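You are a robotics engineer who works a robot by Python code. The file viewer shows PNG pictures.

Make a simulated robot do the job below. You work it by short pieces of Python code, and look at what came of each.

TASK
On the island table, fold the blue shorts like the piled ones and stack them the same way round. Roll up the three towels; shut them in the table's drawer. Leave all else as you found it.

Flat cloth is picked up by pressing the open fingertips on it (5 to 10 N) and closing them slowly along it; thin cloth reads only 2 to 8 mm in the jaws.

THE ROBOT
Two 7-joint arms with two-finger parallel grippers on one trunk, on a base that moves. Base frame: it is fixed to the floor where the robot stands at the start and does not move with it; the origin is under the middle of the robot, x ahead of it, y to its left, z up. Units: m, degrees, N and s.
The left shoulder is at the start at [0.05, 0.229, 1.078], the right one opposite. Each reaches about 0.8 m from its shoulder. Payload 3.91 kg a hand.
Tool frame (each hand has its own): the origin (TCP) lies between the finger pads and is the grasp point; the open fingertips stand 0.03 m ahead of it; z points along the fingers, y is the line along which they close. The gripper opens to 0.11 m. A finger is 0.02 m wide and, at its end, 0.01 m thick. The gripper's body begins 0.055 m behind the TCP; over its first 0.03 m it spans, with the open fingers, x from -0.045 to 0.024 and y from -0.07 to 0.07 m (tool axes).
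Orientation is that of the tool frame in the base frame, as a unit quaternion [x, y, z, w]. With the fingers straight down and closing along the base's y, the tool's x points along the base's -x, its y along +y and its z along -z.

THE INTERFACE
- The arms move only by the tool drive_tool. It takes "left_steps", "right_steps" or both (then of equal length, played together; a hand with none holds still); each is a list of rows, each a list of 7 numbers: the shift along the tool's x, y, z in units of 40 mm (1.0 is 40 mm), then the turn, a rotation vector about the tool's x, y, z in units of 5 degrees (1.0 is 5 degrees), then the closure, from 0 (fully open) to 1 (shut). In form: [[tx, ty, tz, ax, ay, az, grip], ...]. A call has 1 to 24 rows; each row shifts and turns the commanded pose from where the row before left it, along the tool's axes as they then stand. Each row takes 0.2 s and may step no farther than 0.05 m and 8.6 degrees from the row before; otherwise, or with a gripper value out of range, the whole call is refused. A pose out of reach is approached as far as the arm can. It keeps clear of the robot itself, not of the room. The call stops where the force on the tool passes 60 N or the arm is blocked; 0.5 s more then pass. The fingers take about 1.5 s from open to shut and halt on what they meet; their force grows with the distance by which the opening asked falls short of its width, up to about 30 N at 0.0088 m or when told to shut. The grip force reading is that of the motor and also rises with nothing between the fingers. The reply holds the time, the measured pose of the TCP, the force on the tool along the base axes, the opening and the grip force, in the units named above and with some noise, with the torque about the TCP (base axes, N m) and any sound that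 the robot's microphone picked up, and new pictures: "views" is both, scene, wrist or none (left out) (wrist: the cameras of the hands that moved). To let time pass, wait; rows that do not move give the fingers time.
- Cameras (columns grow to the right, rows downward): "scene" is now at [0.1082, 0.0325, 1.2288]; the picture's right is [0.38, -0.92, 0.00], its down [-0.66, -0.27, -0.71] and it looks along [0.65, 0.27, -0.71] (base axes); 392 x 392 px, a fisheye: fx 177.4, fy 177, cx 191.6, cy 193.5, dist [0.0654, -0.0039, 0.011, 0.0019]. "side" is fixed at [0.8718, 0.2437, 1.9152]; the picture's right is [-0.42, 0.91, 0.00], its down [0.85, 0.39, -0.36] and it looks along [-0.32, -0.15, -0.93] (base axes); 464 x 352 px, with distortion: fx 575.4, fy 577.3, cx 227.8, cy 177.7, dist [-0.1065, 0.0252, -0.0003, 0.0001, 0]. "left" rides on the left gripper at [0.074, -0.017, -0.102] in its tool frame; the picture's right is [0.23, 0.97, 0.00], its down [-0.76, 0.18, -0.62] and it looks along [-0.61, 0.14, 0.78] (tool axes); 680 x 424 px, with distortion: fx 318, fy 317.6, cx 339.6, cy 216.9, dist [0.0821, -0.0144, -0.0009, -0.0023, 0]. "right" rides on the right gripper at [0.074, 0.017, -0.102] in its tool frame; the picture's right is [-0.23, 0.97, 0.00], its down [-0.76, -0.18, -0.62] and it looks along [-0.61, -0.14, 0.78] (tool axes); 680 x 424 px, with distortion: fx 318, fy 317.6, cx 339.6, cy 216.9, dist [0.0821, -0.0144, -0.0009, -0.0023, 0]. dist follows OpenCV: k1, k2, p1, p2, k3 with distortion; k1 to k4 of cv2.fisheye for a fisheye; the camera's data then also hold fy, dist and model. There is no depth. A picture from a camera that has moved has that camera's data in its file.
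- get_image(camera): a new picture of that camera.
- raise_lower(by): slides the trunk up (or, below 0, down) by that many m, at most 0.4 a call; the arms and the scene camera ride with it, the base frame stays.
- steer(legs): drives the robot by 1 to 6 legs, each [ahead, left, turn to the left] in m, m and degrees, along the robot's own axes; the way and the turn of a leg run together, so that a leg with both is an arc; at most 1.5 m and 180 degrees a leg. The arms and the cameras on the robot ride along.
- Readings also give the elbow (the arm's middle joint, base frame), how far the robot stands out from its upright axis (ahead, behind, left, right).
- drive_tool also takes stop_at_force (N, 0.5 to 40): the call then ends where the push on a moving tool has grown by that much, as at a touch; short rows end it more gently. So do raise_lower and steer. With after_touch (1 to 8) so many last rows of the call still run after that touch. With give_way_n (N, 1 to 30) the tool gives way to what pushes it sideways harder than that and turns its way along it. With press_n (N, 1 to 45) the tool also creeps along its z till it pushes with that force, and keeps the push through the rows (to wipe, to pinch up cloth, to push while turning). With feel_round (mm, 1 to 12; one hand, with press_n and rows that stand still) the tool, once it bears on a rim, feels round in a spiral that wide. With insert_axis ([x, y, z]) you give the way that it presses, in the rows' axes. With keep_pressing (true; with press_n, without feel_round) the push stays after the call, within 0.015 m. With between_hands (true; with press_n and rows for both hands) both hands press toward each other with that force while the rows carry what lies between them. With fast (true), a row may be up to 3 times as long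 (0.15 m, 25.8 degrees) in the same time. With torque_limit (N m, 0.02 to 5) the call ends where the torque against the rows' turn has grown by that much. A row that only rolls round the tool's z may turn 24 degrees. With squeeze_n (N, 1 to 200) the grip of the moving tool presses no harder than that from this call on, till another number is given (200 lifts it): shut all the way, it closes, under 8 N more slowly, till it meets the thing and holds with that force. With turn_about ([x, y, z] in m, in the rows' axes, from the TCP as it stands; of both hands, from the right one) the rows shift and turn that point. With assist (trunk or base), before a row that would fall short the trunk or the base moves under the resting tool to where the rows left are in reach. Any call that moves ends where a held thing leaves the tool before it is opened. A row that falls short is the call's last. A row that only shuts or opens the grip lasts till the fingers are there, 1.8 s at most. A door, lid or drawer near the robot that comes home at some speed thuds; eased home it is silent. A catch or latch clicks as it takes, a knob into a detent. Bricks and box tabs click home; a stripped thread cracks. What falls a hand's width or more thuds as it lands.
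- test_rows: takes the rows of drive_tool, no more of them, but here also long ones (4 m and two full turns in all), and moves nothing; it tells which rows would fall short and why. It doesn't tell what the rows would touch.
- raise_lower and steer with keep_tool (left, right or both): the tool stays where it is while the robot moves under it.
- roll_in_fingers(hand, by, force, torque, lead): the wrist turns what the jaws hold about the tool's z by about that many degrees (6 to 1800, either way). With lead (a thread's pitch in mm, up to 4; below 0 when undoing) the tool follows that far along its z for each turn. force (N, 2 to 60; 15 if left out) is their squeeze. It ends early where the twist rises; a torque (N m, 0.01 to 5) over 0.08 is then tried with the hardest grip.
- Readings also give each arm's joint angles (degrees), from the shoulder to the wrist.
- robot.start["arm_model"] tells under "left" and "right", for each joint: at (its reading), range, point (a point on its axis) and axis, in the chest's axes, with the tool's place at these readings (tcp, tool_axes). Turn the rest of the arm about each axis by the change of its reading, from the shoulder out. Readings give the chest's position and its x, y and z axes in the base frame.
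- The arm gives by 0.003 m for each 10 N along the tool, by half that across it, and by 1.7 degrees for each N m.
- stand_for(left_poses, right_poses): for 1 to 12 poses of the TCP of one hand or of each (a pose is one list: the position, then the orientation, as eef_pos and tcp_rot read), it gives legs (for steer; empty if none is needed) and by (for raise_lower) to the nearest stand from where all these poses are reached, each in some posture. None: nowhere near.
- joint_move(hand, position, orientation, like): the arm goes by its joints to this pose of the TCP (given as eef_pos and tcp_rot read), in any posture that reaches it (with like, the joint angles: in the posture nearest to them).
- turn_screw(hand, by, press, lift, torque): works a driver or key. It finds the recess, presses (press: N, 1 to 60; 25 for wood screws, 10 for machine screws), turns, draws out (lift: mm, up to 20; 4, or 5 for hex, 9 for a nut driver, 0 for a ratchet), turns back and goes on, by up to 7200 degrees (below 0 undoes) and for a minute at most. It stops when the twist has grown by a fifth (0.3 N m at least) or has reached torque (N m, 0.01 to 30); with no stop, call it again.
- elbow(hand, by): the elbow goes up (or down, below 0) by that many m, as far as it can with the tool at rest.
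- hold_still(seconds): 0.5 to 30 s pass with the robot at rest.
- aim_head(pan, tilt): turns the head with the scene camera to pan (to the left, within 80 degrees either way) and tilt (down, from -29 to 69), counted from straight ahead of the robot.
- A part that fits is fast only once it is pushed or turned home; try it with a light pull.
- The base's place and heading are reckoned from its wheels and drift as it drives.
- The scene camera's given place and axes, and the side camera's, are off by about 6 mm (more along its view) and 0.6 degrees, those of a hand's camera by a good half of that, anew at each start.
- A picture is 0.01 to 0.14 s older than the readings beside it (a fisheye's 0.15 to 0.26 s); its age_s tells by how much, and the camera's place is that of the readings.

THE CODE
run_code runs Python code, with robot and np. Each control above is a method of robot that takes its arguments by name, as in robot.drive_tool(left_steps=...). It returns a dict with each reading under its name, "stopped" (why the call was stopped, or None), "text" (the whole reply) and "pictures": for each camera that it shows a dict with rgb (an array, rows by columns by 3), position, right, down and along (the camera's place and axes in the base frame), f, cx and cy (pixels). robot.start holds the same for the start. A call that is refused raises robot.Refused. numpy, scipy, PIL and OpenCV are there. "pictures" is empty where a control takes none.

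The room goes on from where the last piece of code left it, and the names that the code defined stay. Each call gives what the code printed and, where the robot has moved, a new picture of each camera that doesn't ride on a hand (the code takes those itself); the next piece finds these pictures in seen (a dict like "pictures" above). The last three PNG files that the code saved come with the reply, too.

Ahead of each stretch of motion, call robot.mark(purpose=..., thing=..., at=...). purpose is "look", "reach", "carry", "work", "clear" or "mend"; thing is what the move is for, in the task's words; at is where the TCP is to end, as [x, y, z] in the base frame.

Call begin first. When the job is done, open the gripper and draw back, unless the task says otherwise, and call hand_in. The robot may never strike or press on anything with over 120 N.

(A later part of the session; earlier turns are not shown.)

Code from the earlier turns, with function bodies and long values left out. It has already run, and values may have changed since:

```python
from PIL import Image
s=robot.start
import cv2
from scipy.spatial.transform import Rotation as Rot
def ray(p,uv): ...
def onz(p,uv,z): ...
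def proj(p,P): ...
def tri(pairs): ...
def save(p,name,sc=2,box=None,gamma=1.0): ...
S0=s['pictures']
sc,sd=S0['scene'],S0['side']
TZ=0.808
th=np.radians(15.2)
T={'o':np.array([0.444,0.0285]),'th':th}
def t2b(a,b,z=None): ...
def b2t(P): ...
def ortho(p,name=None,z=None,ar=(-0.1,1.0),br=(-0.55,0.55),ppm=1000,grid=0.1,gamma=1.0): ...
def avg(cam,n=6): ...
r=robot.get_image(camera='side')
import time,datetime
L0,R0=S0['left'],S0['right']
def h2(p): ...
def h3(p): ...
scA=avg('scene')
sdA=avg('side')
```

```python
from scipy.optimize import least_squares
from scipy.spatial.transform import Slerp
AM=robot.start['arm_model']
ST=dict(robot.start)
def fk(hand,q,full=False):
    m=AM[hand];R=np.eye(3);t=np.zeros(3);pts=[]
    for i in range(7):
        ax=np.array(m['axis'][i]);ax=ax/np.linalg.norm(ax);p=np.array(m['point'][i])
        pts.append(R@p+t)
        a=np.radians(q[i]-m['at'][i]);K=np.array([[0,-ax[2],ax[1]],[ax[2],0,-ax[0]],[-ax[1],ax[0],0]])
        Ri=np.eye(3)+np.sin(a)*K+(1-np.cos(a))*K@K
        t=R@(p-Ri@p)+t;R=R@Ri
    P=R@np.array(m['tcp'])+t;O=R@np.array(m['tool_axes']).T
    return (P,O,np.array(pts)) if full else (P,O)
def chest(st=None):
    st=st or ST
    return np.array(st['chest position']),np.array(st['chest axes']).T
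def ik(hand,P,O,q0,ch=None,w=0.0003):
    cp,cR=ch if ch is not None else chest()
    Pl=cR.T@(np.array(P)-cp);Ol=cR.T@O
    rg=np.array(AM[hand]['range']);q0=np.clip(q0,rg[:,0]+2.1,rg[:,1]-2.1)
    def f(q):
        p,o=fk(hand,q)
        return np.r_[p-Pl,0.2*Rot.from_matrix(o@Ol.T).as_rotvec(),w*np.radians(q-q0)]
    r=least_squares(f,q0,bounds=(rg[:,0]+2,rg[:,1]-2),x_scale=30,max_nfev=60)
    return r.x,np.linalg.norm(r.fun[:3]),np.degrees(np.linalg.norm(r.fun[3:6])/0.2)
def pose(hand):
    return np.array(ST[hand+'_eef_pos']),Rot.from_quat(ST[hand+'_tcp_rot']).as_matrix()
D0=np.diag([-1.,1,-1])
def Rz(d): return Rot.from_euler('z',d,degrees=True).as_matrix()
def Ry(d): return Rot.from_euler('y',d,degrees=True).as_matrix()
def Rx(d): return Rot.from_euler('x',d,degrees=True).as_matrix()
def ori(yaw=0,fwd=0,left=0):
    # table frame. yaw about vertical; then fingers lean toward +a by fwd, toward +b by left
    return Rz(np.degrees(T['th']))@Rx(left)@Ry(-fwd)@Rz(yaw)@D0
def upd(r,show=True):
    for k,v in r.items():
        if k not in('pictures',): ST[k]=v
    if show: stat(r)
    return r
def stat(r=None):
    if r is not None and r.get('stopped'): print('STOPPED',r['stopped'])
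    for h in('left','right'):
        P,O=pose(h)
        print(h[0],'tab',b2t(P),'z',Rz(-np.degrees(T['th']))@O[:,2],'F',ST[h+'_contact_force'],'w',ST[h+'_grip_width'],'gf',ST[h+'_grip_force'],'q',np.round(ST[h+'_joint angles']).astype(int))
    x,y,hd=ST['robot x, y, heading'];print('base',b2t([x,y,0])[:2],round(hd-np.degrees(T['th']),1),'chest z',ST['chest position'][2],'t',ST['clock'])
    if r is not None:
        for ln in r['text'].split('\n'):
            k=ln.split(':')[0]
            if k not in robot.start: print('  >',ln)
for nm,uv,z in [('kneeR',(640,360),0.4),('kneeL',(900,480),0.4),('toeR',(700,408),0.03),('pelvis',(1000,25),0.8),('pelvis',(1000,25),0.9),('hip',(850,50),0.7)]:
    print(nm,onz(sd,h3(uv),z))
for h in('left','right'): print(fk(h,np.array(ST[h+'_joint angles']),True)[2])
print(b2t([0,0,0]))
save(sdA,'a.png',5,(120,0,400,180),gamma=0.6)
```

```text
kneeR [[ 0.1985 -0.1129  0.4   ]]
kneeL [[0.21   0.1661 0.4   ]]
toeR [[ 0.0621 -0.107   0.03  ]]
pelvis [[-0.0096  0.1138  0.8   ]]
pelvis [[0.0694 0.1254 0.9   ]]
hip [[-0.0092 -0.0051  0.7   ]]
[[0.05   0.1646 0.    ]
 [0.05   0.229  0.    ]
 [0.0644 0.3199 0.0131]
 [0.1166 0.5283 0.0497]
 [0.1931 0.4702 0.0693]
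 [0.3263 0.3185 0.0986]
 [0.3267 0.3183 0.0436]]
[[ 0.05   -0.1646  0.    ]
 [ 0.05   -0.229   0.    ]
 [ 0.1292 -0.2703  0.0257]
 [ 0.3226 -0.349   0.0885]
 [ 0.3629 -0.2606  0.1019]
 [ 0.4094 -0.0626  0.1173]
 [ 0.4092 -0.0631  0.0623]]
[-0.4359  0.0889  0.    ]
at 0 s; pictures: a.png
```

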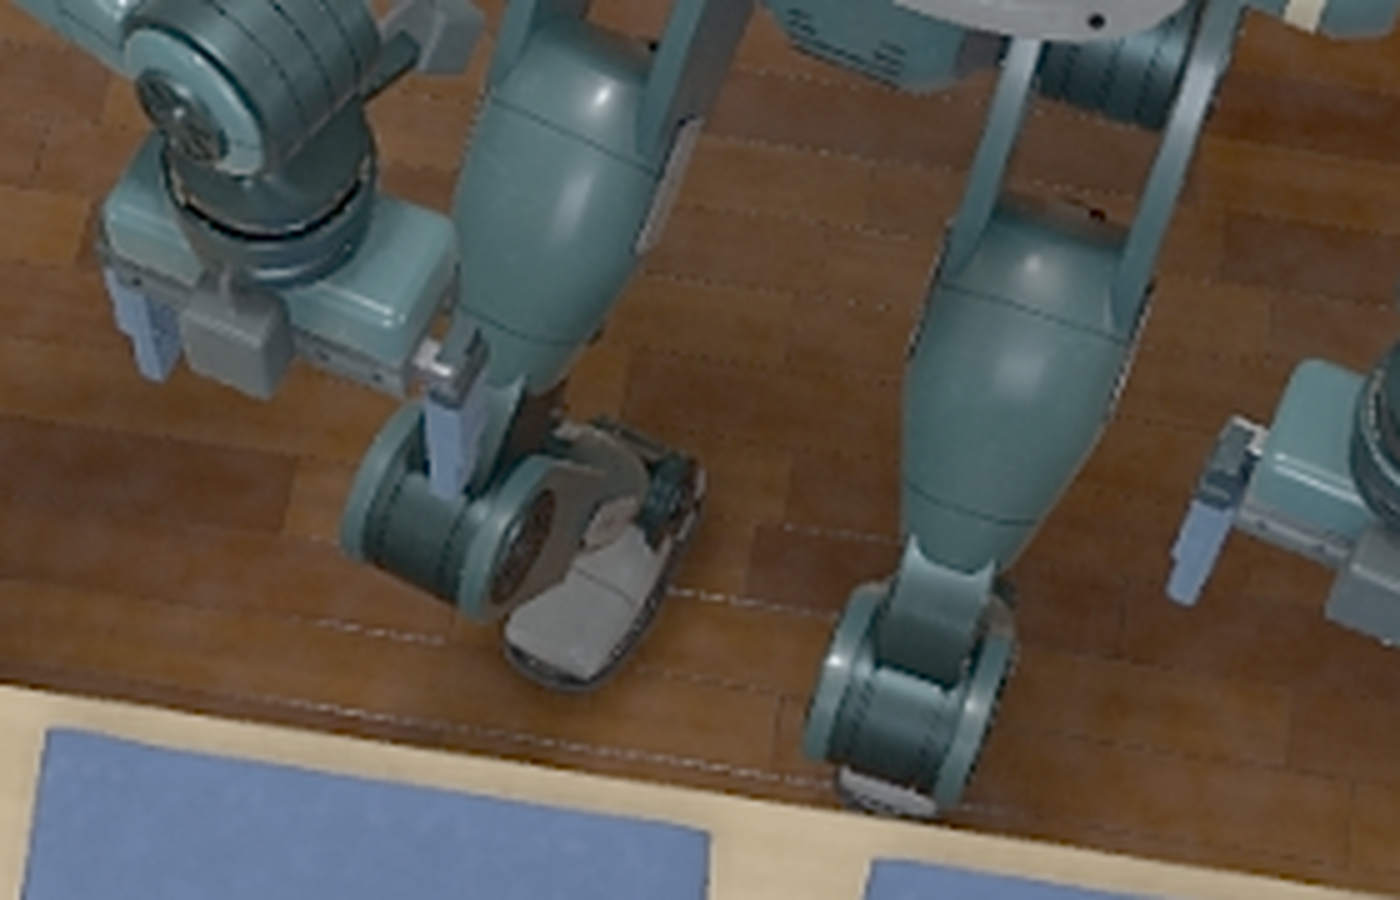

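```python
def ch_at(a,b,hd,z=1.078):
    P=t2b(np.array(a),np.array(b),z); return P,Rz(hd+np.degrees(T['th']))
def tp(a,b,z): return t2b(np.array(float(a)),np.array(float(b)),z)
def tipP(a,b,h,O): return tp(a,b,TZ+h)-0.03*O[:,2]
def chain(hand,poses,ch,q0=None):
    q=np.array(ST[hand+'_joint angles']) if q0 is None else q0;out=[]
    for P,O in poses:
        q,e,er=ik(hand,P,O,q,ch);out.append((q,e,er))
    return out
def foldposes(a,r,fwd,tend,n=7,yaw=0,hk=0.65):
    out=[]
    for u in np.linspace(0,1,n):
        O=ori(yaw,fwd,tend*u)
        out.append((tipP(a,0.127+r*np.cos(np.pi*u),hk*r*np.sin(np.pi*u),O),O))
    return out
for far,near,hds in(('left','right',(-10,-25,-40)),('right','left',(10,25,40))):
  for hd in hds:
    for a0 in(-0.22,-0.27):
      for b0 in (0.0,0.127,0.25):
        ch=ch_at(a0,b0,hd)
        res=[]
        for fw in(15,30):
            res.append(max(x[1] for x in chain(far,foldposes(0.465,0.18,fw,35,4),ch)))
        res.append(max(x[1] for x in chain(near,foldposes(0.04,0.29,0,35,4),ch)))
        print(far,hd,a0,b0,np.round(res,3))
```

```text
left -10 -0.22 0.0 [0.033 0.009 0.155]
left -10 -0.22 0.127 [0.08  0.059 0.078]
left -10 -0.22 0.25 [0.136 0.118 0.012]
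left -10 -0.27 0.0 [0.055 0.031 0.157]
left -10 -0.27 0.127 [0.099 0.078 0.078]
left -10 -0.27 0.25 [0.155 0.136 0.011]
left -25 -0.22 0.0 [0.001 0.    0.184]
left -25 -0.22 0.127 [0.044 0.022 0.114]
left -25 -0.22 0.25 [0.094 0.075 0.049]
left -25 -0.27 0.0 [0.022 0.    0.197]
left -25 -0.27 0.127 [0.064 0.042 0.12 ]
left -25 -0.27 0.25 [0.113 0.093 0.052]
left -40 -0.22 0.0 [0.    0.    0.189]
left -40 -0.22 0.127 [0.013 0.    0.132]
left -40 -0.22 0.25 [0.061 0.041 0.079]
left -40 -0.27 0.0 [0.    0.    0.208]
left -40 -0.27 0.127 [0.031 0.008 0.146]
left -40 -0.27 0.25 [0.078 0.058 0.088]
right 10 -0.22 0.0 [0.09  0.075 0.081]
right 10 -0.22 0.127 [0.035 0.014 0.146]
right 10 -0.22 0.25 [0.012 0.001 0.215]
right 10 -0.27 0.0 [0.114 0.098 0.08 ]
right 10 -0.27 0.127 [0.06  0.038 0.146]
right 10 -0.27 0.25 [0.026 0.009 0.215]
right 25 -0.22 0.0 [0.056 0.084 0.118]
right 25 -0.22 0.127 [0.   0.   0.18]
right 25 -0.22 0.25 [0.008 0.    0.235]
right 25 -0.27 0.0 [0.071 0.06  0.119]
right 25 -0.27 0.127 [0.023 0.    0.184]
right 25 -0.27 0.25 [0.017 0.005 0.248]
right 40 -0.22 0.0 [0.083 0.    0.12 ]
right 40 -0.22 0.127 [0.    0.    0.274]
right 40 -0.22 0.25 [0.01  0.003 0.351]
right 40 -0.27 0.0 [0.057 0.087 0.14 ]
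right 40 -0.27 0.127 [0.004 0.    0.185]
right 40 -0.27 0.25 [0.017 0.007 0.365]
at 0 s; pictures: none, as the robot has not moved
```

```python
from scipy.interpolate import PchipInterpolator
GR={'left':0.0,'right':0.0}
def gw(w): return float(np.clip(1-w/0.11,0,1))
def rows_from(P0,O0,seq):
    rows=[];P,O=P0,O0
    for Pn,On,g in seq:
        d=O.T@(Pn-P)/0.04;rv=np.degrees(Rot.from_matrix(O.T@On).as_rotvec())/5
        rows.append([*map(float,d),*map(float,rv),float(np.clip(g,0,1))]);P,O=Pn,On
    return rows
def plan(wps,v=0.2,w=36,start=None,ease=True,nmin=1):
    hands=list(wps);n=len(wps[hands[0]])
    K={}
    for h in hands:
        P0,O0=pose(h) if start is None else start[h]
        L=[(P0,O0,GR[h])]
        for x in wps[h]:
            L.append((L[-1][0] if x[0] is None else np.array(x[0],float),L[-1][1] if x[1] is None else x[1],L[-1][2] if len(x)<3 or x[2] is None else x[2]))
        K[h]=L
    dur=[]
    for i in range(n):
        d=0.02
        for h in hands:
            A,B=K[h][i],K[h][i+1]
            d=max(d,np.linalg.norm(B[0]-A[0])/v,np.degrees(Rot.from_matrix(A[1].T@B[1]).magnitude())/w,abs(A[2]-B[2])*1.5)
        dur.append(d)
    t=np.r_[0,np.cumsum(dur)]
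    N=max(nmin,int(np.ceil(t[-1]/0.2))+(1 if ease and t[-1]>0.3 else 0))
    while True:
        sp=np.ones(N)
        if ease and N>=3: sp[0]=sp[-1]=0.5
        ts=np.clip(np.cumsum(sp)/sp.sum()*t[-1],0,t[-1])
        out={};seqs={};ok=True
        for h in hands:
            L=K[h]
            Ps=PchipInterpolator(t,np.array([x[0] for x in L]))(ts)
            Os=Slerp(t,Rot.from_matrix([x[1] for x in L]))(ts).as_matrix()
            gs=np.interp(ts,t,[x[2] for x in L])
            seqs[h]=list(zip(Ps,Os,gs))
            out[h]=rows_from(L[0][0],L[0][1],seqs[h])
            a=np.array(out[h])
            if np.linalg.norm(a[:,:3],axis=1).max()>1.23 or np.linalg.norm(a[:,3:6],axis=1).max()>1.7: ok=False
        if ok: return out,seqs
        N+=1
PIC={}
def run_rows(rows,**kw):
    n=len(next(iter(rows.values())));k=int(np.ceil(n/24));sz=int(np.ceil(n/k))
    for i in range(0,n,sz):
        r=robot.drive_tool(**{h+'_steps':rows[h][i:i+sz] for h in rows},**kw)
        upd(r,False)
        for h in rows: GR[h]=rows[h][i:i+sz][-1][6]
        if r.get('stopped'): break
    PIC.update(r.get('pictures') or {})
    return r
def test(rows):
    n=len(next(iter(rows.values())))
    if n>24: print('only first 24 tested')
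    r=robot.test_rows(**{h+'_steps':rows[h][:24] for h in rows}); return r
def mv(left=None,right=None,v=0.2,w=36,show=True,dry=False,ease=True,nmin=1,**kw):
    wps={h:x for h,x in(('left',left),('right',right)) if x is not None}
    rows,seqs=plan(wps,v,w,ease=ease,nmin=nmin)
    if dry:
        n=len(next(iter(rows.values())))
        if n>24:
            idx=np.unique(np.linspace(0,n-1,24).round().astype(int))
            rows={h:rows_from(*pose(h),[seqs[h][i] for i in idx]) for h in rows}
        r=test(rows);print(n,'rows:',r['text']);return r
    r=run_rows(rows,**kw)
    if show: stat(r)
    for h in wps:
        e=np.linalg.norm(pose(h)[0]-seqs[h][-1][0]);er=np.degrees(Rot.from_matrix(pose(h)[1].T@seqs[h][-1][1]).magnitude())
        if show or e>0.006 or er>3: print('  err',h,round(e*1000,1),'mm',round(er,1),'deg')
    return r
def mark(p,thing,at): robot.mark(purpose=p,thing=thing,at=[float(x) for x in at])
Pl=tp(0.2,-0.13,0.97)
mv(right=[(Pl,ori(-5,35),gw(0.11))],dry=True)
mark('look','piled shorts',Pl)
t0=time.time()
mv(right=[(Pl,ori(-5,35),gw(0.11))])
print(time.time()-t0)
R1=avg('right',4);save(R1,'a.png',2)
```

```text
8 rows: every row is in reach
l tab [-0.0368  0.3101  0.9862] z [ 0.0053 -0.0035 -1.    ] F [-0.1, 0.1, 0.1] w 0.1101 gf 0.1 q [ 132   78 -115  127  107  -98   49]
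r tab [ 0.2003 -0.1301  0.9697] z [ 0.5695 -0.0031 -0.822 ] F [-1.3, 1.9, -0.2] w 0.1101 gf 0.0 q [  98   14  -95   63 -103   63 -137]
base [-0.4335  0.0883] -15.2 chest z 1.0784 t 2.1
  > right joints allow a turn about the tool's z of: [330.0, -30.0]
  err right 0.4 mm 0.3 deg
1.1594557762145996
at 2 s; pictures: scene, side, a.png
```

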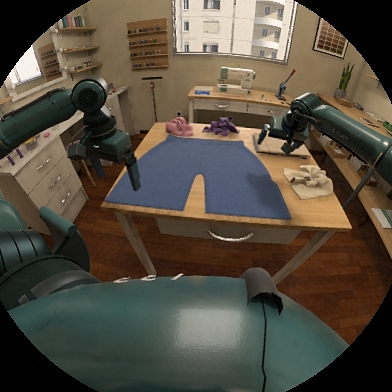

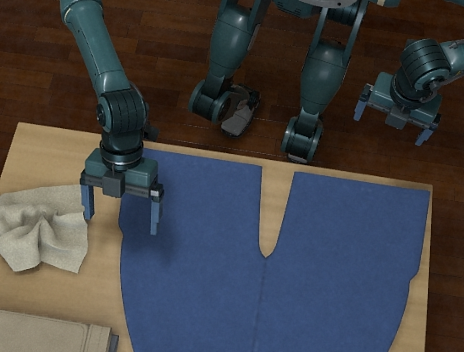

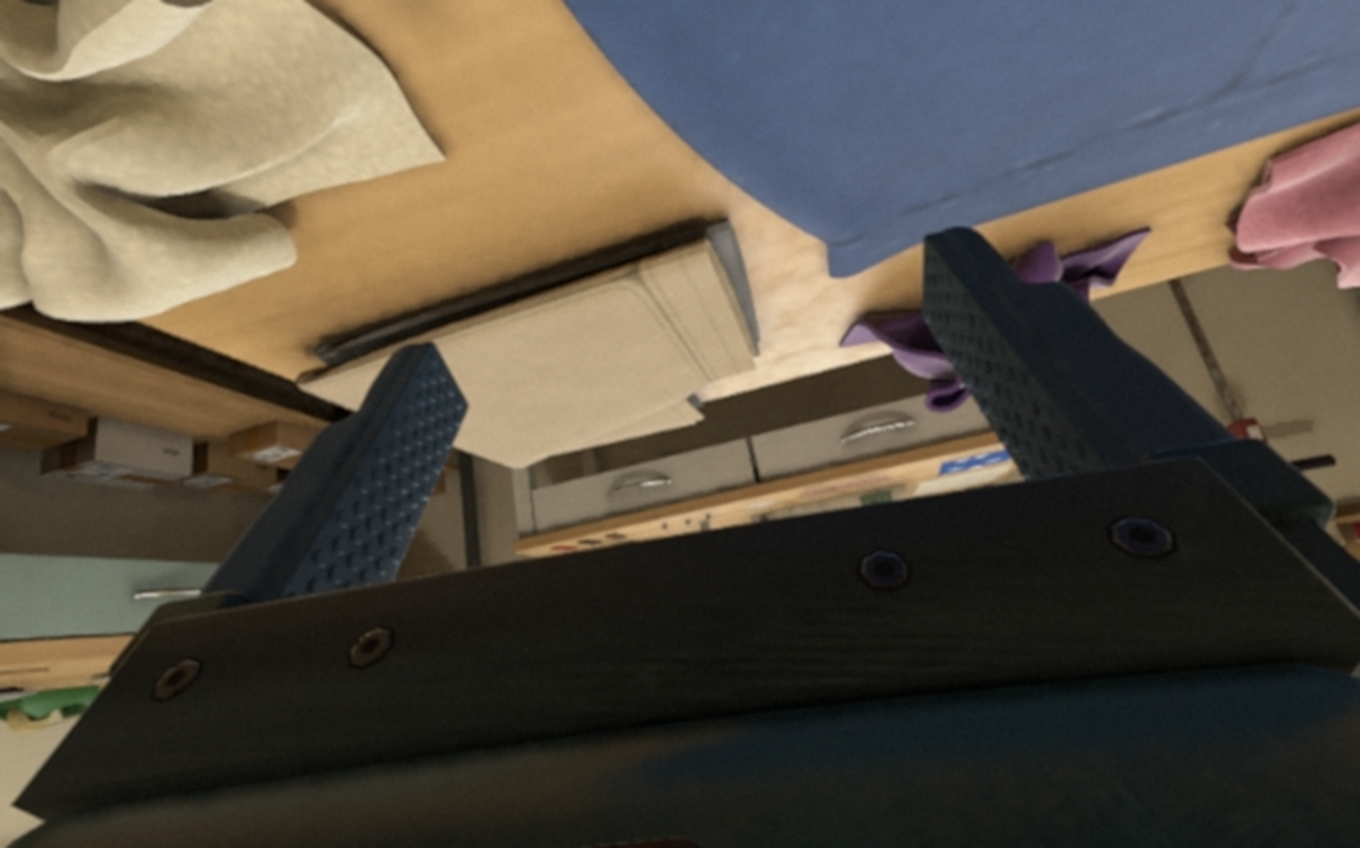

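```python
R1=avg('right',10)
a=R1['rgb'][::-1,::-1]
save(a,'a.png',6,(680-400,424-245,680-135,424-90),gamma=0.7)
print(tri([(sdA,(0+892/8-.44,170+1260/8-.44)),(R1,h2((708,238)))]))
P,_=tri([(sdA,(0+892/8-.44,170+1260/8-.44)),(R1,h2((708,238)))]);print(b2t(P))
P,_=tri([(sdA,(0+950/8-.44,170+1325/8-.44)),(R1,h2((727,220)))]);print(b2t(P))
P,_=tri([(sdA,(0+718/8-.44,170+1237/8-.44)),(R1,h2((639,262)))]);print(b2t(P))
ortho(R1,'b.png',z=0.838,ar=(0.3,0.8),br=(-0.55,0.0),ppm=2000,grid=0.05)
ortho(R1,'c.png',z=0.804,ar=(0.15,0.8),br=(-0.55,0.45),ppm=1300,grid=0.05)
```

```text
(array([ 0.8529, -0.0041,  0.8081]), [np.float64(0.0037974088890130983), np.float64(0.003797408889013056)])
[ 0.3861 -0.1386  0.8081]
[ 0.3973 -0.1259  0.7929]
[ 0.3885 -0.1804  0.8077]
at 2 s; pictures: a.png, b.png, c.png
```

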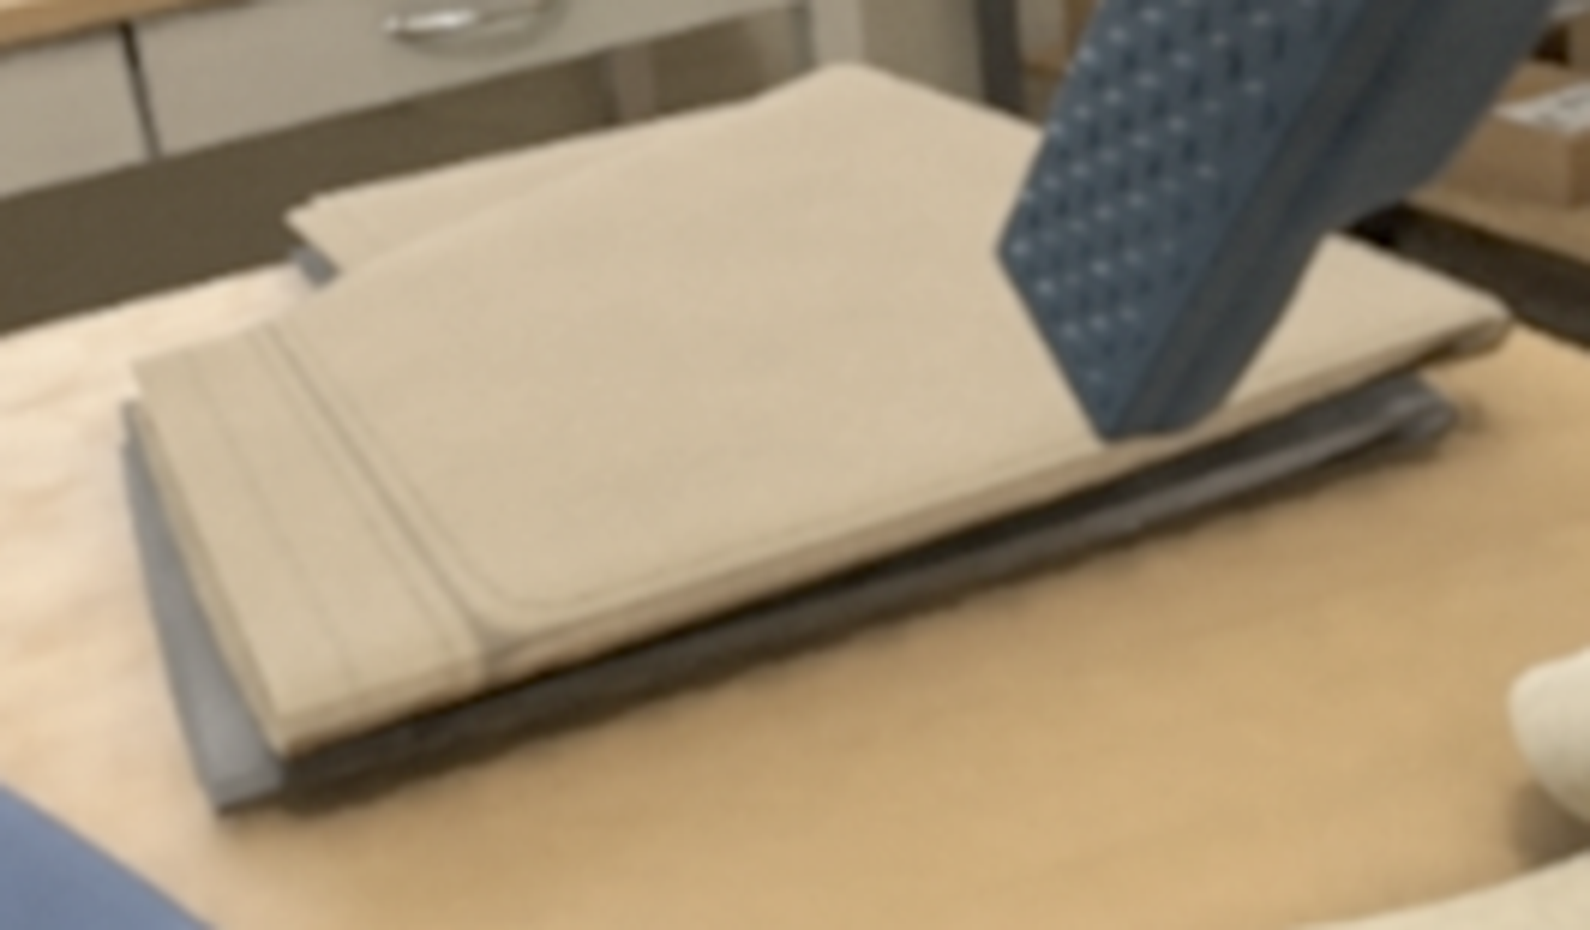

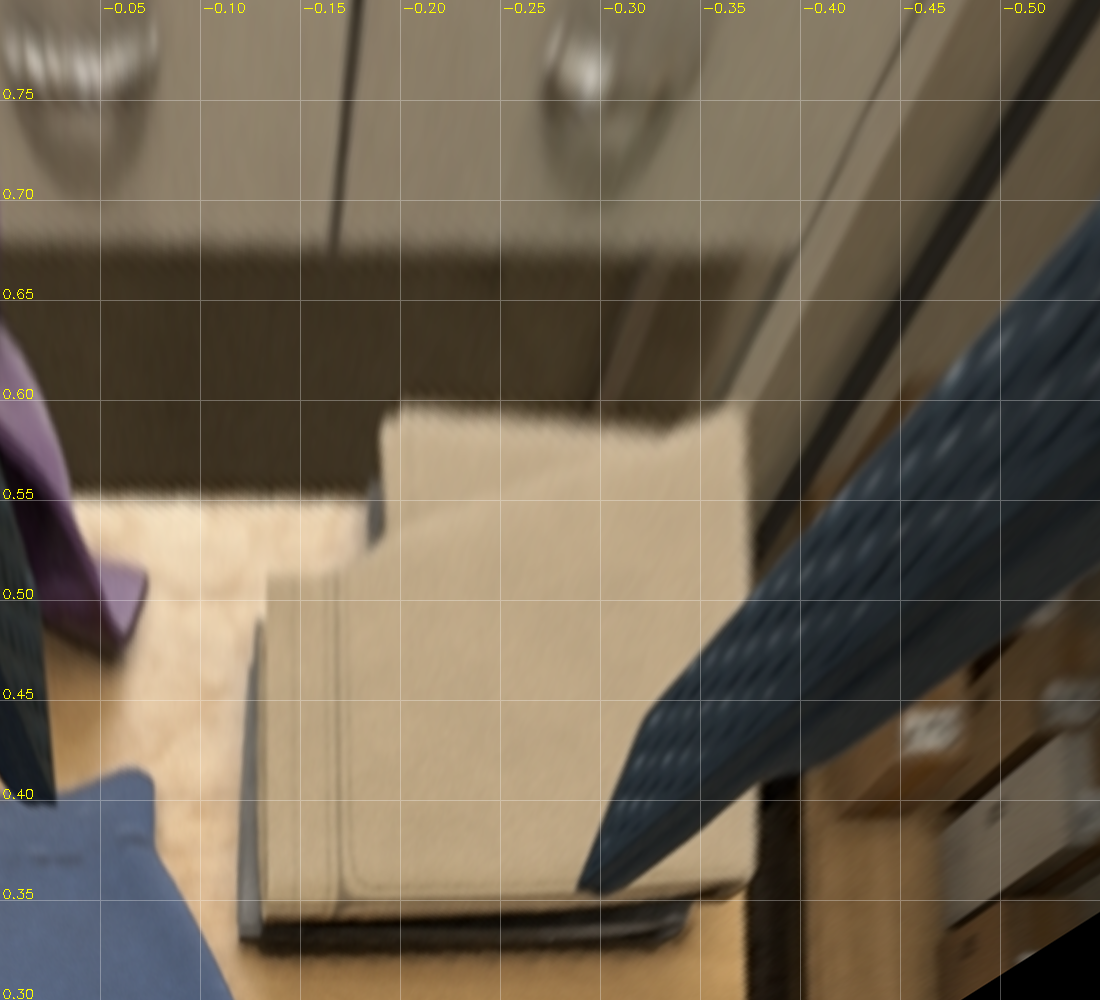

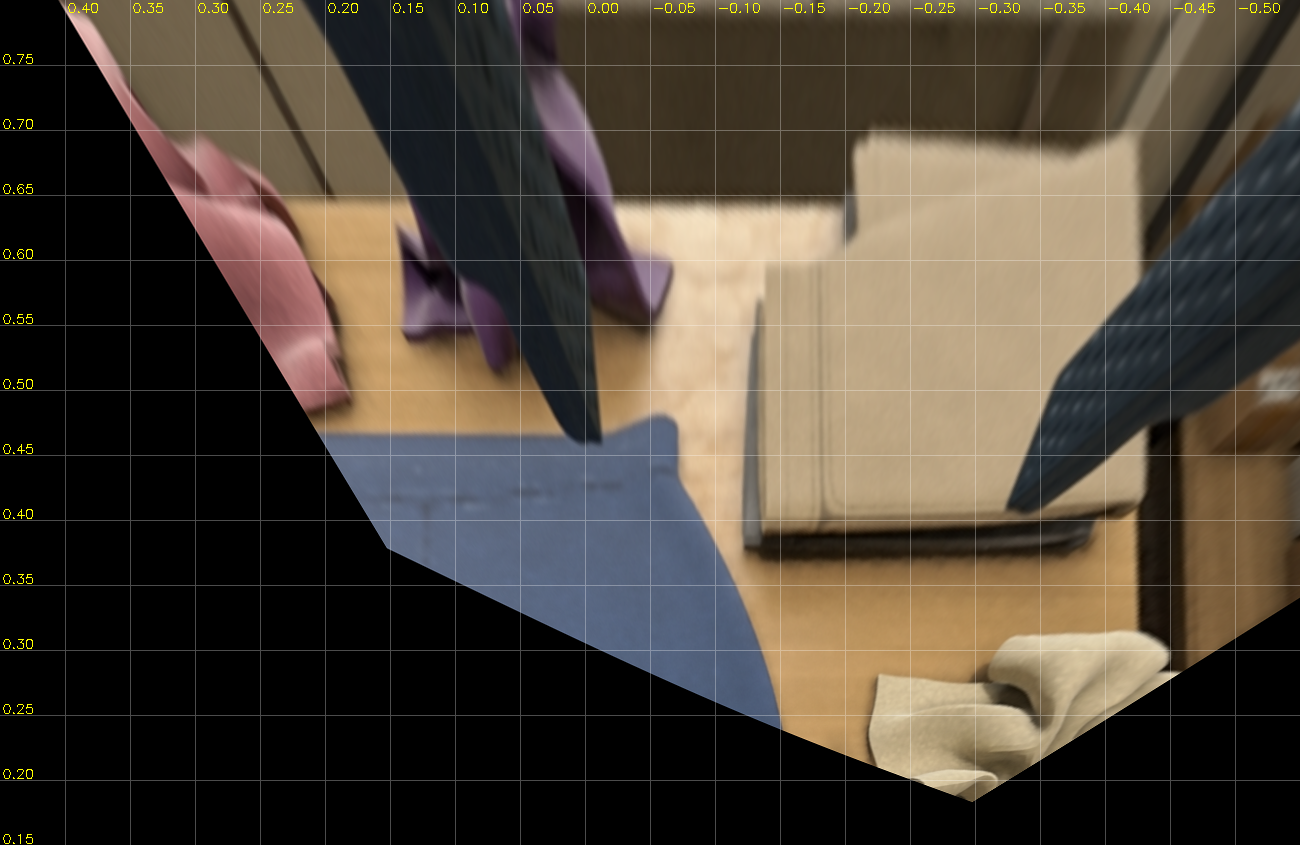

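```python
TZ=0.795
for hd in (15,25):
  for a0 in(-0.22,-0.25):
    for b0 in (0.33,0.27,0.2):
        ch=ch_at(a0,b0,hd)
        r_=chain('right',foldposes(0.465,0.18,30,35,7)[:4],ch);l_=chain('left',foldposes(0.035,0.29,0,35,7)[:4],ch)
        print('S1',hd,a0,b0,np.round([x[1] for x in r_],3),np.round([x[1] for x in l_],3),r_[0][0].round(),l_[0][0].round())
    for b0 in (0.05,-0.02,-0.1):
        ch=ch_at(a0,b0,hd)
        r_=chain('right',foldposes(0.465,0.18,30,35,7)[3:],ch);l_=chain('left',foldposes(0.035,0.29,0,35,7)[3:],ch)
        print('S2',hd,a0,b0,np.round([x[1] for x in r_],3),np.round([x[1] for x in l_],3),r_[-1][0].round(),l_[-1][0].round())
```

```text
S1 15 -0.22 0.33 [0. 0. 0. 0.] [0.    0.    0.    0.074] [  87.   29. -103.   74. -117.   63. -109.] [  96.   15. -109.  126.   85.  -73.   96.]
S1 15 -0.22 0.27 [0. 0. 0. 0.] [0.    0.    0.    0.042] [  87.   19. -103.   65. -116.   64. -108.] [  98.   28. -111.  132.   83.  -72.   88.]
S1 15 -0.22 0.2 [0. 0. 0. 0.] [0.    0.    0.    0.006] [  86.    5. -103.   49. -113.   64. -111.] [ 101.   43. -116.  134.   82.  -71.   76.]
S2 15 -0.22 0.05 [0. 0. 0. 0.] [0.    0.017 0.088 0.119] [  75.   55.  -91.   83.  -94.   31. -129.] [  63.  -21.  -90.   91.   66. -103.   95.]
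S2 15 -0.22 -0.02 [0. 0. 0. 0.] [0.    0.    0.052 0.083] [  77.   47.  -93.   81. -105.   32. -114.] [  64.  -21.  -90.   91.   67. -113.   96.]
S2 15 -0.22 -0.1 [0. 0. 0. 0.] [0.    0.    0.009 0.038] [  78.   35.  -94.   76. -113.   34. -104.] [  74.  -21.  -97.   91.   80. -113.   99.]
S1 15 -0.25 0.33 [0. 0. 0. 0.] [0.    0.    0.    0.075] [  87.   25. -103.   64. -114.   60. -116.] [  98.   15. -109.  121.   87.  -71.   90.]
S1 15 -0.25 0.27 [0. 0. 0. 0.] [0.    0.    0.    0.043] [  86.   15. -103.   54. -112.   61. -116.] [  98.   27. -111.  126.   86.  -71.   83.]
S1 15 -0.25 0.2 [0. 0. 0. 0.] [0.    0.    0.    0.007] [  84.   -1. -102.   33. -109.   61. -122.] [ 101.   40. -115.  128.   85.  -71.   72.]
S2 15 -0.25 0.05 [0. 0. 0. 0.] [0.    0.017 0.087 0.118] [  73.   51.  -87.   73.  -88.   33. -138.] [  67.  -21.  -90.   88.   67. -100.   92.]
S2 15 -0.25 -0.02 [0. 0. 0. 0.] [0.    0.    0.051 0.083] [  76.   42.  -90.   72.  -98.   33. -125.] [  66.  -21.  -90.   87.   67. -111.   92.]
S2 15 -0.25 -0.1 [0.008 0.027 0.047 0.051] [0.    0.    0.007 0.037] [  79.    2.  -95.    4.  -55.   52. -170.] [  75.  -21.  -96.   87.   78. -113.   94.]
S1 25 -0.22 0.33 [0. 0. 0. 0.] [0.    0.    0.011 0.096] [  88.   46. -104.   86. -121.   65. -103.] [  97.    6. -108.  119.   88.  -72.   88.]
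S1 25 -0.22 0.27 [0. 0. 0. 0.] [0.    0.    0.    0.063] [  88.   36. -104.   79. -120.   66. -101.] [  97.   18. -110.  124.   86.  -72.   80.]
S1 25 -0.22 0.2 [0. 0. 0. 0.] [0.    0.    0.    0.027] [  87.   23. -104.   67. -117.   67. -101.] [  99.   31. -113.  126.   86.  -71.   69.]
S2 25 -0.22 0.05 [0. 0. 0. 0.] [0.    0.039 0.113 0.142] [  78.   72.  -98.   92.  -97.   26. -123.] [  43.  -21.  -90.   98.   40. -108.   81.]
S2 25 -0.22 -0.02 [0. 0. 0. 0.] [0.    0.003 0.076 0.106] [  78.   63.  -97.   92. -111.   29. -106.] [  54.  -21.  -91.   97.   54. -113.   86.]
S2 25 -0.22 -0.1 [0. 0. 0. 0.] [0.    0.    0.034 0.061] [  78.   51.  -96.   88. -120.   33.  -93.] [  68.  -21.  -95.   96.   70. -113.   91.]
S1 25 -0.25 0.33 [0. 0. 0. 0.] [0.    0.    0.013 0.099] [  88.   43. -104.   78. -118.   62. -109.] [  97.    5. -108.  113.   90.  -71.   82.]
S1 25 -0.25 0.27 [0. 0. 0. 0.] [0.    0.    0.    0.066] [  87.   33. -103.   70. -117.   63. -107.] [  98.   16. -110.  117.   89.  -71.   75.]
S1 25 -0.25 0.2 [0. 0. 0. 0.] [0.   0.   0.   0.03] [  87.   20. -103.   57. -114.   64. -108.] [  99.   28. -112.  119.   88.  -70.   65.]
S2 25 -0.25 0.05 [0. 0. 0. 0.] [0.    0.041 0.113 0.142] [  76.   68.  -94.   84.  -88.   28. -133.] [  54.  -21.  -90.   95.   50. -101.   83.]
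S2 25 -0.25 -0.02 [0. 0. 0. 0.] [0.    0.005 0.076 0.107] [  79.   60.  -98.   83. -101.   28. -115.] [  59.  -21.  -90.   94.   56. -110.   84.]
S2 25 -0.25 -0.1 [0. 0. 0. 0.] [0.    0.    0.035 0.063] [  78.   48.  -95.   79. -112.   32. -103.] [  68.  -21.  -93.   92.   67. -113.   86.]
at 2 s; pictures: none, as the robot has not moved
```

```python
def cur_stand():
    x,y,hd=ST['robot x, y, heading'];p=b2t([x,y,0]);return p[0],p[1],hd-np.degrees(T['th'])
def xfer(P,O,S_from,S_to):
    # pose seen from stand S_from, put at the same place relative to stand S_to
    p1=tp(S_from[0],S_from[1],0);p2=tp(S_to[0],S_to[1],0);R=Rz(S_to[2]-S_from[2])
    return p2+R@(P-p1),R@O
def emul(seq,dz=0):
    # seq: {hand:[(P,O,stand),...]}
    rows={}
    for h,L in seq.items():
        Q=[]
        for P,O,S in L:
            p,o=xfer(P,O,S,cur_stand());Q.append((p-np.array([0,0,dz]),o,0))
        rows[h]=rows_from(*pose(h),Q)
    return test(rows)['text']
def leg_to(S,S0=None):
    a,b,hd=S0 or cur_stand();d=Rz(-hd)@np.array([S[0]-a,S[1]-b,0]);return [d[0],d[1],S[2]-hd]
CB=0.127
def foldplan(S1,S2,fw=30):
    OL0=ori(0,0,0);OR0=ori(0,fw,0)
    gl=(tipP(0.035,CB+0.29,0,OL0),OL0);gr=(tipP(0.46,CB+0.175,0,OR0),OR0)
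    dh=S2[2]-S1[2]
    OL1=ori(-dh/2,0,10);OR1=Rz(-dh/2)@ori(0,fw,10)
    ml=(tipP(0.035,CB+0.15,0.23,OL1),OL1);mr=(tipP(0.455,CB+0.092,0.135,OR1),OR1)
    ml2=xfer(*ml,S1,S2);mr2=xfer(*mr,S1,S2)
    OL2=ori(0,0,30);OR2=ori(0,fw,30)
    el=(tipP(0.035,CB-0.29,0.01,OL2),OL2);er=(tipP(0.46,CB-0.175,0.01,OR2),OR2)
    print('after ride',b2t(ml2[0]+0.03*ml2[1][:,2]),b2t(mr2[0]+0.03*mr2[1][:,2]))
    return {'left':[(*gl,S1),(*ml,S1),(*el,S2)],'right':[(*gr,S1),(*mr,S1),(*er,S2)]}
for S1,S2 in [((-0.25,0.2,12),(-0.24,-0.2,27)),((-0.25,0.17,12),(-0.23,-0.23,27)),((-0.27,0.17,15),(-0.24,-0.23,30))]:
    fp=foldplan(S1,S2);print(S1,S2,emul(fp))
```

```text
after ride [ 0.0154 -0.0519  1.025 ] [0.4361 0.0008 0.93  ]
(-0.25, 0.2, 12) (-0.24, -0.2, 27) every row is in reach
after ride [ 0.0176 -0.0529  1.025 ] [ 0.4383 -0.0002  0.93  ]
(-0.25, 0.17, 12) (-0.23, -0.23, 27) right hand would fall short: row 1 (row 1: joint 4 at its end (1 is at the shoulder); short by 0.011 m and 2.0 degrees; another posture of the arm reaches the last pose; with assist the robot looks for a place from which the rows are in reach)
after ride [ 0.0269 -0.0477  1.025 ] [0.4476 0.005  0.93  ]
(-0.27, 0.17, 15) (-0.24, -0.23, 30) right hand would fall short: row 1 (row 1: the arm is stretched; short by 0.019 m and 3.0 degrees; another posture of the arm reaches the last pose; with assist the robot looks for a place from which the rows are in reach)
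at 2 s; pictures: scene, side
```

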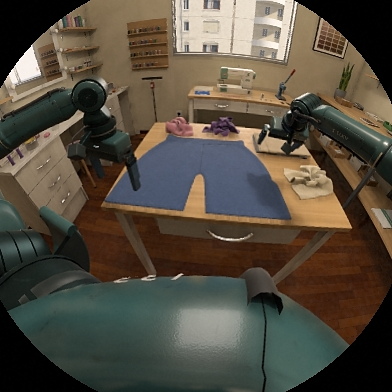

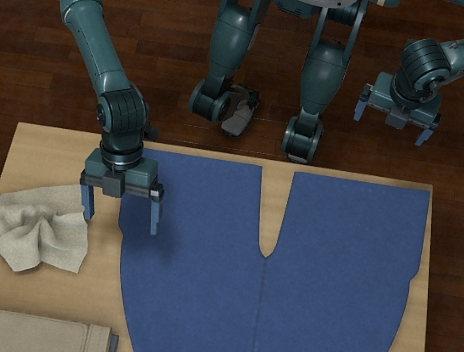

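```python
def arc_leg(S,S0=None):
    x,y,t=leg_to(S,S0);tr=np.radians(t)
    if abs(tr)>1e-4:
        k=(tr/2)/np.sin(tr/2);d=Rz(-t/2)@np.array([x,y,0])*k;x,y=d[:2]
    return [float(x),float(y),float(t)]
def go(*Ss,**kw):
    S0=cur_stand();legs=[]
    for S in Ss: legs.append(arc_leg(S,S0));S0=S
    print('legs',np.round(legs,3))
    r=robot.steer(legs=legs,**kw);upd(r);return r
S1=(-0.235,0.2,12)
mark('reach','blue shorts',xfer(*pose('right'),cur_stand(),S1)[0])
r=go(S1)
sc1=avg('scene',3);ortho(sc1,'a.png')
```

```text
legs [[ 0.197  0.118 27.2  ]]
l tab [0.0144 0.5859 0.986 ] z [ 0.006  -0.0021 -1.    ] F [0.0, 0.1, -0.2] w 0.1101 gf 0.0 q [ 132   78 -115  127  107  -98   49]
r tab [0.4262 0.3033 0.9704] z [ 0.5118  0.2581 -0.8194] F [-1.9, 0.9, -0.3] w 0.1101 gf 0.1 q [  98   14  -95   63 -103   62 -136]
base [-0.2414  0.2045] 12.2 chest z 1.0782 t 4.1
at 4 s; pictures: scene, side, a.png
```

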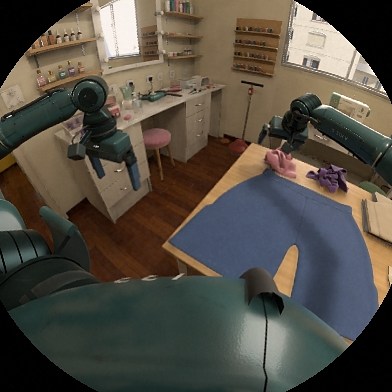

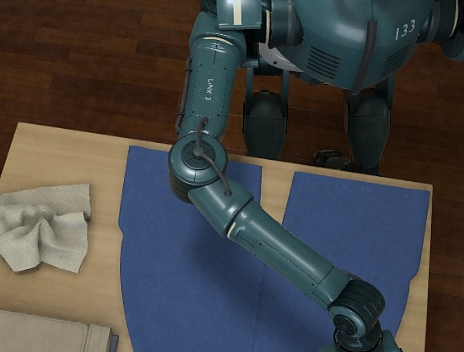

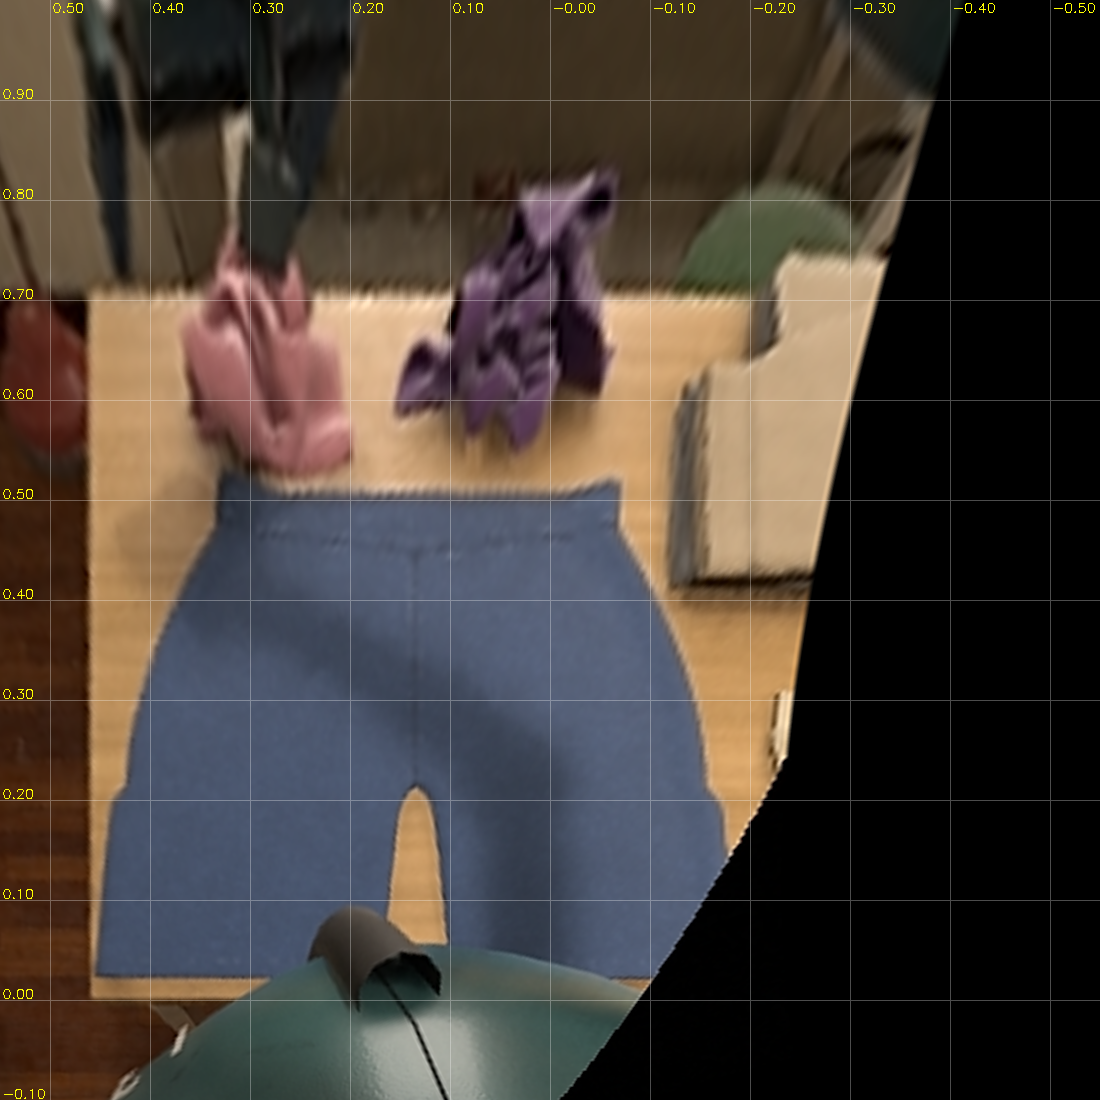

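```python
OL0=ori(0,0,0);OR0=ori(0,30,0)
PL=tipP(0.03,0.415,0.06,OL0);PR=tipP(0.44,0.30,0.07,OR0)
mv(left=[(PL,OL0,gw(0.04))],right=[(PR,OR0,gw(0.04))],dry=True)
mark('reach','blue shorts',PL)
mv(left=[(PL,OL0,gw(0.04))],right=[(PR,OR0,gw(0.04))],v=0.18)
L1=avg('left',3);R2=avg('right',3)
def both(name,a,b,sc=1.3):
    save(np.vstack([a['rgb'][::-1,::-1],b['rgb'][::-1,::-1]]),name,sc)
both('a.png',L1,R2,1.5)
ortho(L1,'b.png',ar=(-0.05,0.2),br=(0.25,0.55),ppm=3000,grid=0.02)
ortho(R2,'c.png',ar=(0.35,0.65),br=(0.15,0.45),ppm=3000,grid=0.02)
```

```text
6 rows: every row is in reach
l tab [0.0298 0.4145 0.8852] z [ 0.0008  0.0059 -1.    ] F [-0.1, 0.0, 0.2] w 0.04 gf 0.0 q [ 115   43 -117  135   97  -71   74]
r tab [0.425  0.3002 0.8907] z [ 0.5015  0.0053 -0.8651] F [-2.2, 0.9, 0.3] w 0.0406 gf 0.1 q [  93    5 -101   54 -109   69 -113]
base [-0.2409  0.2047] 12.2 chest z 1.0778 t 6.0
  > left joints allow a turn about the tool's z of: [240.0, -100.0]
  > right joints allow a turn about the tool's z of: [300.0, -60.0]
  err left 0.6 mm 0.3 deg
  err right 0.3 mm 0.3 deg
at 6 s; pictures: scene, side, a.png, b.png, c.png
```

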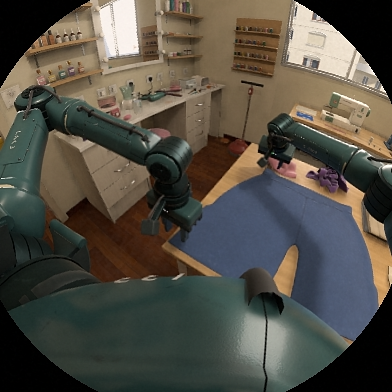

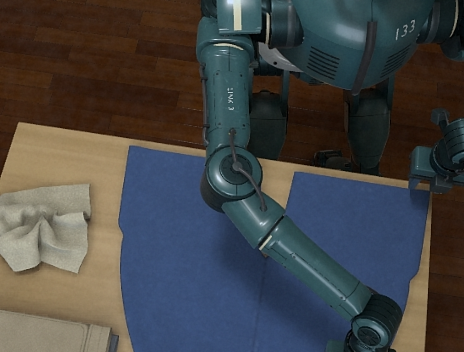

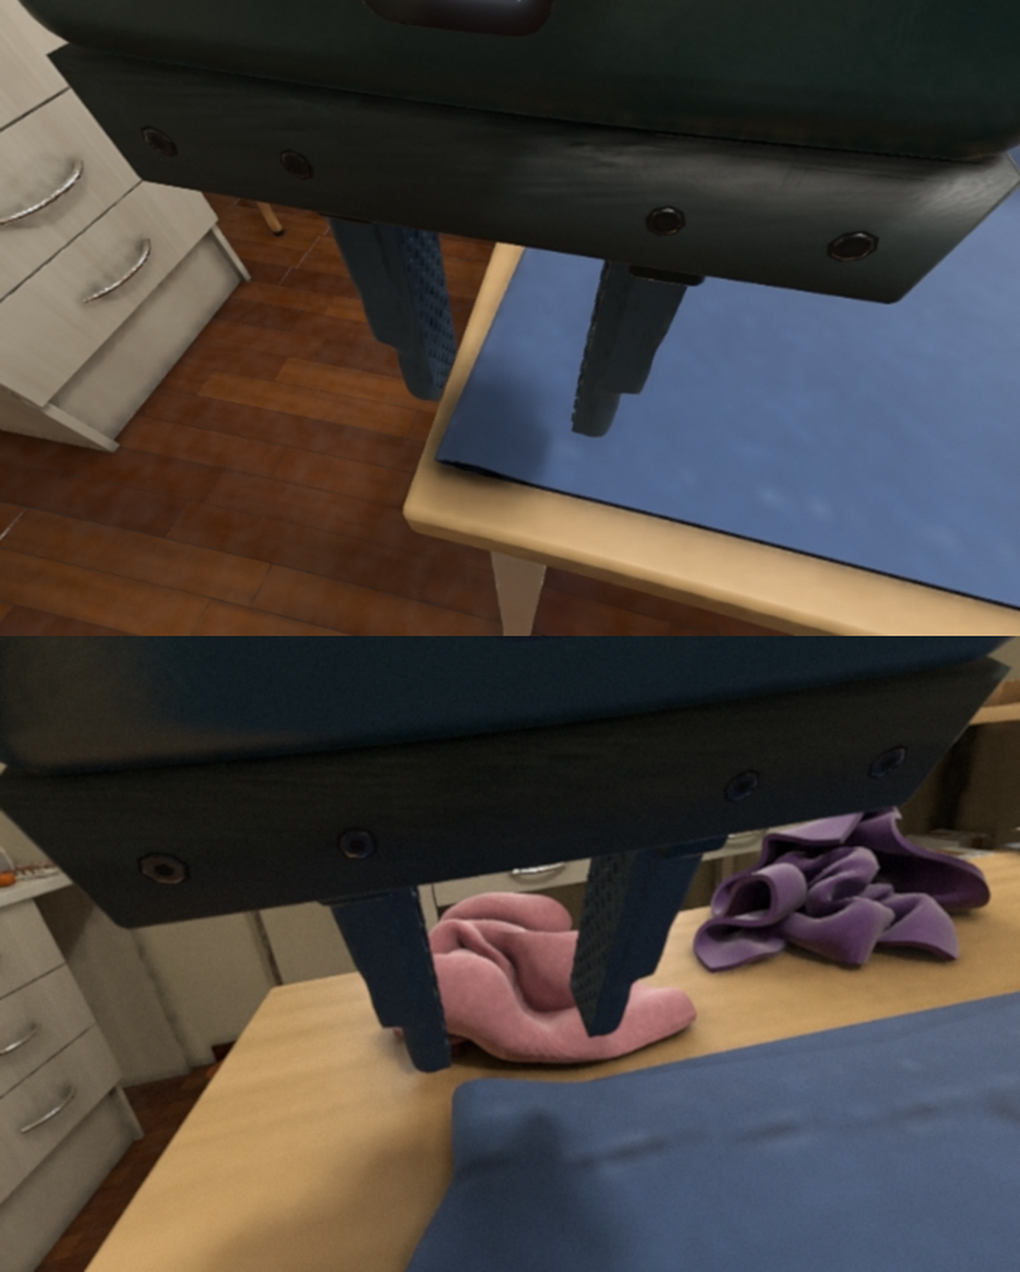

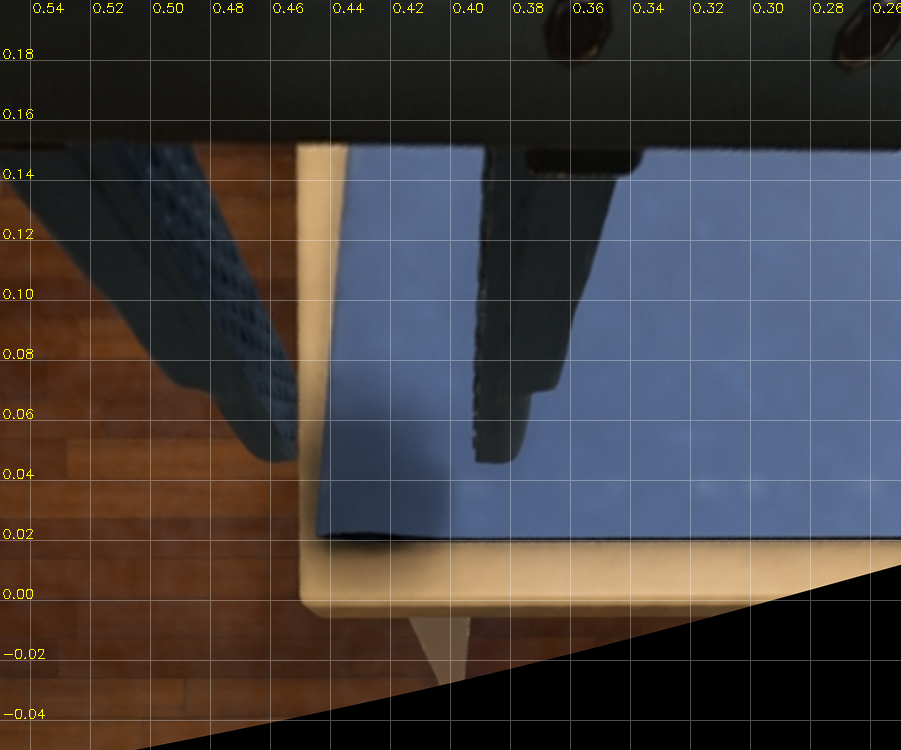

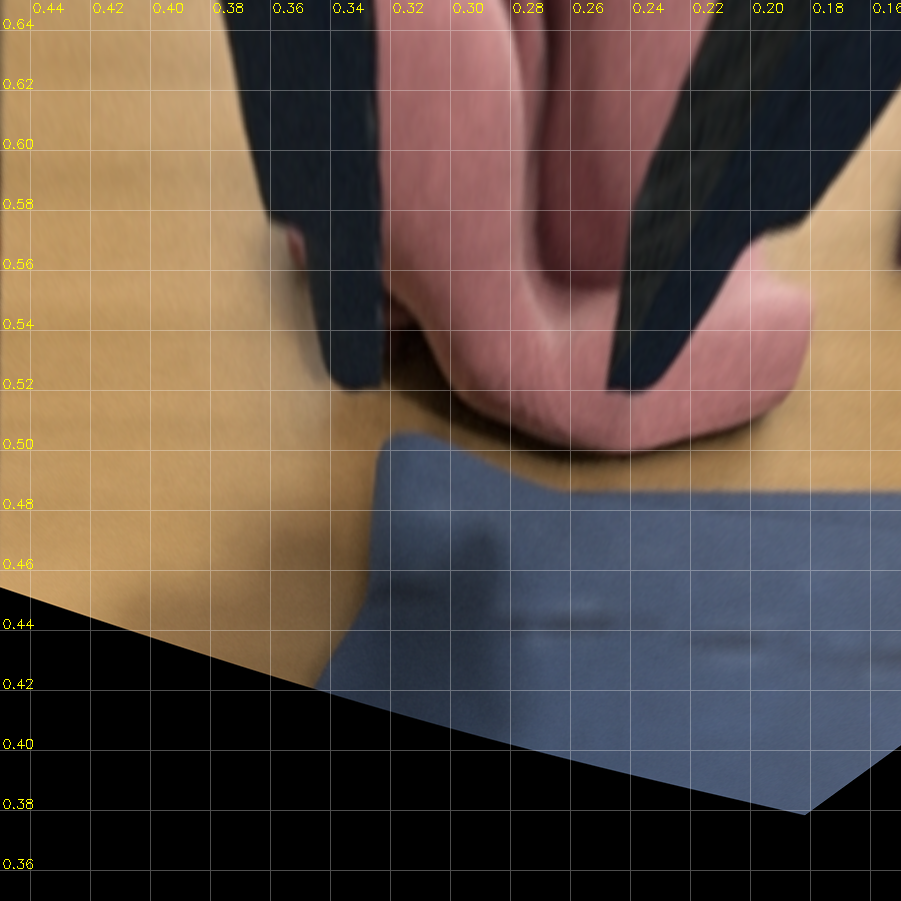

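```python
PL=tipP(0.038,0.412,0.0,OL0);PR=tipP(0.468,0.296,0.005,OR0)
mark('reach','blue shorts',PL)
mv(left=[(PL+[0,0,0.024],OL0)],right=[(PR-0.026*OR0[:,2],OR0)],v=0.1,show=False)
def still(hands,n,g=None):
    return {h:[[0,0,0,0,0,0,GR[h] if g is None else g]]*n for h in hands}
r=run_rows(still(['left','right'],8),press_n=7);stat(r)
L1=avg('left',2);R2=avg('right',2);both('a.png',L1,R2,1.5)
```

```text
l tab [0.0386 0.4119 0.8334] z [-0.0008 -0.0059 -1.    ] F [-0.8, 1.0, 7.3] w 0.04 gf 0.0 q [ 107   41 -121  132   87  -67   76]
r tab [0.4465 0.2967 0.8373] z [ 0.5003 -0.0032 -0.8658] F [-2.3, 0.9, 0.2] w 0.0406 gf 0.0 q [  86    0 -102   41 -110   63 -119]
base [-0.2409  0.2047] 12.2 chest z 1.078 t 9.1
  > left_mean force: [-0.13, 0.29, 1.26]
  > right_mean force: [-2.0, 1.4, 0.11]
  > left joints allow a turn about the tool's z of: [240.0, -90.0]
  > right joints allow a turn about the tool's z of: [300.0, -50.0]
at 9 s; pictures: scene, side, a.png
```

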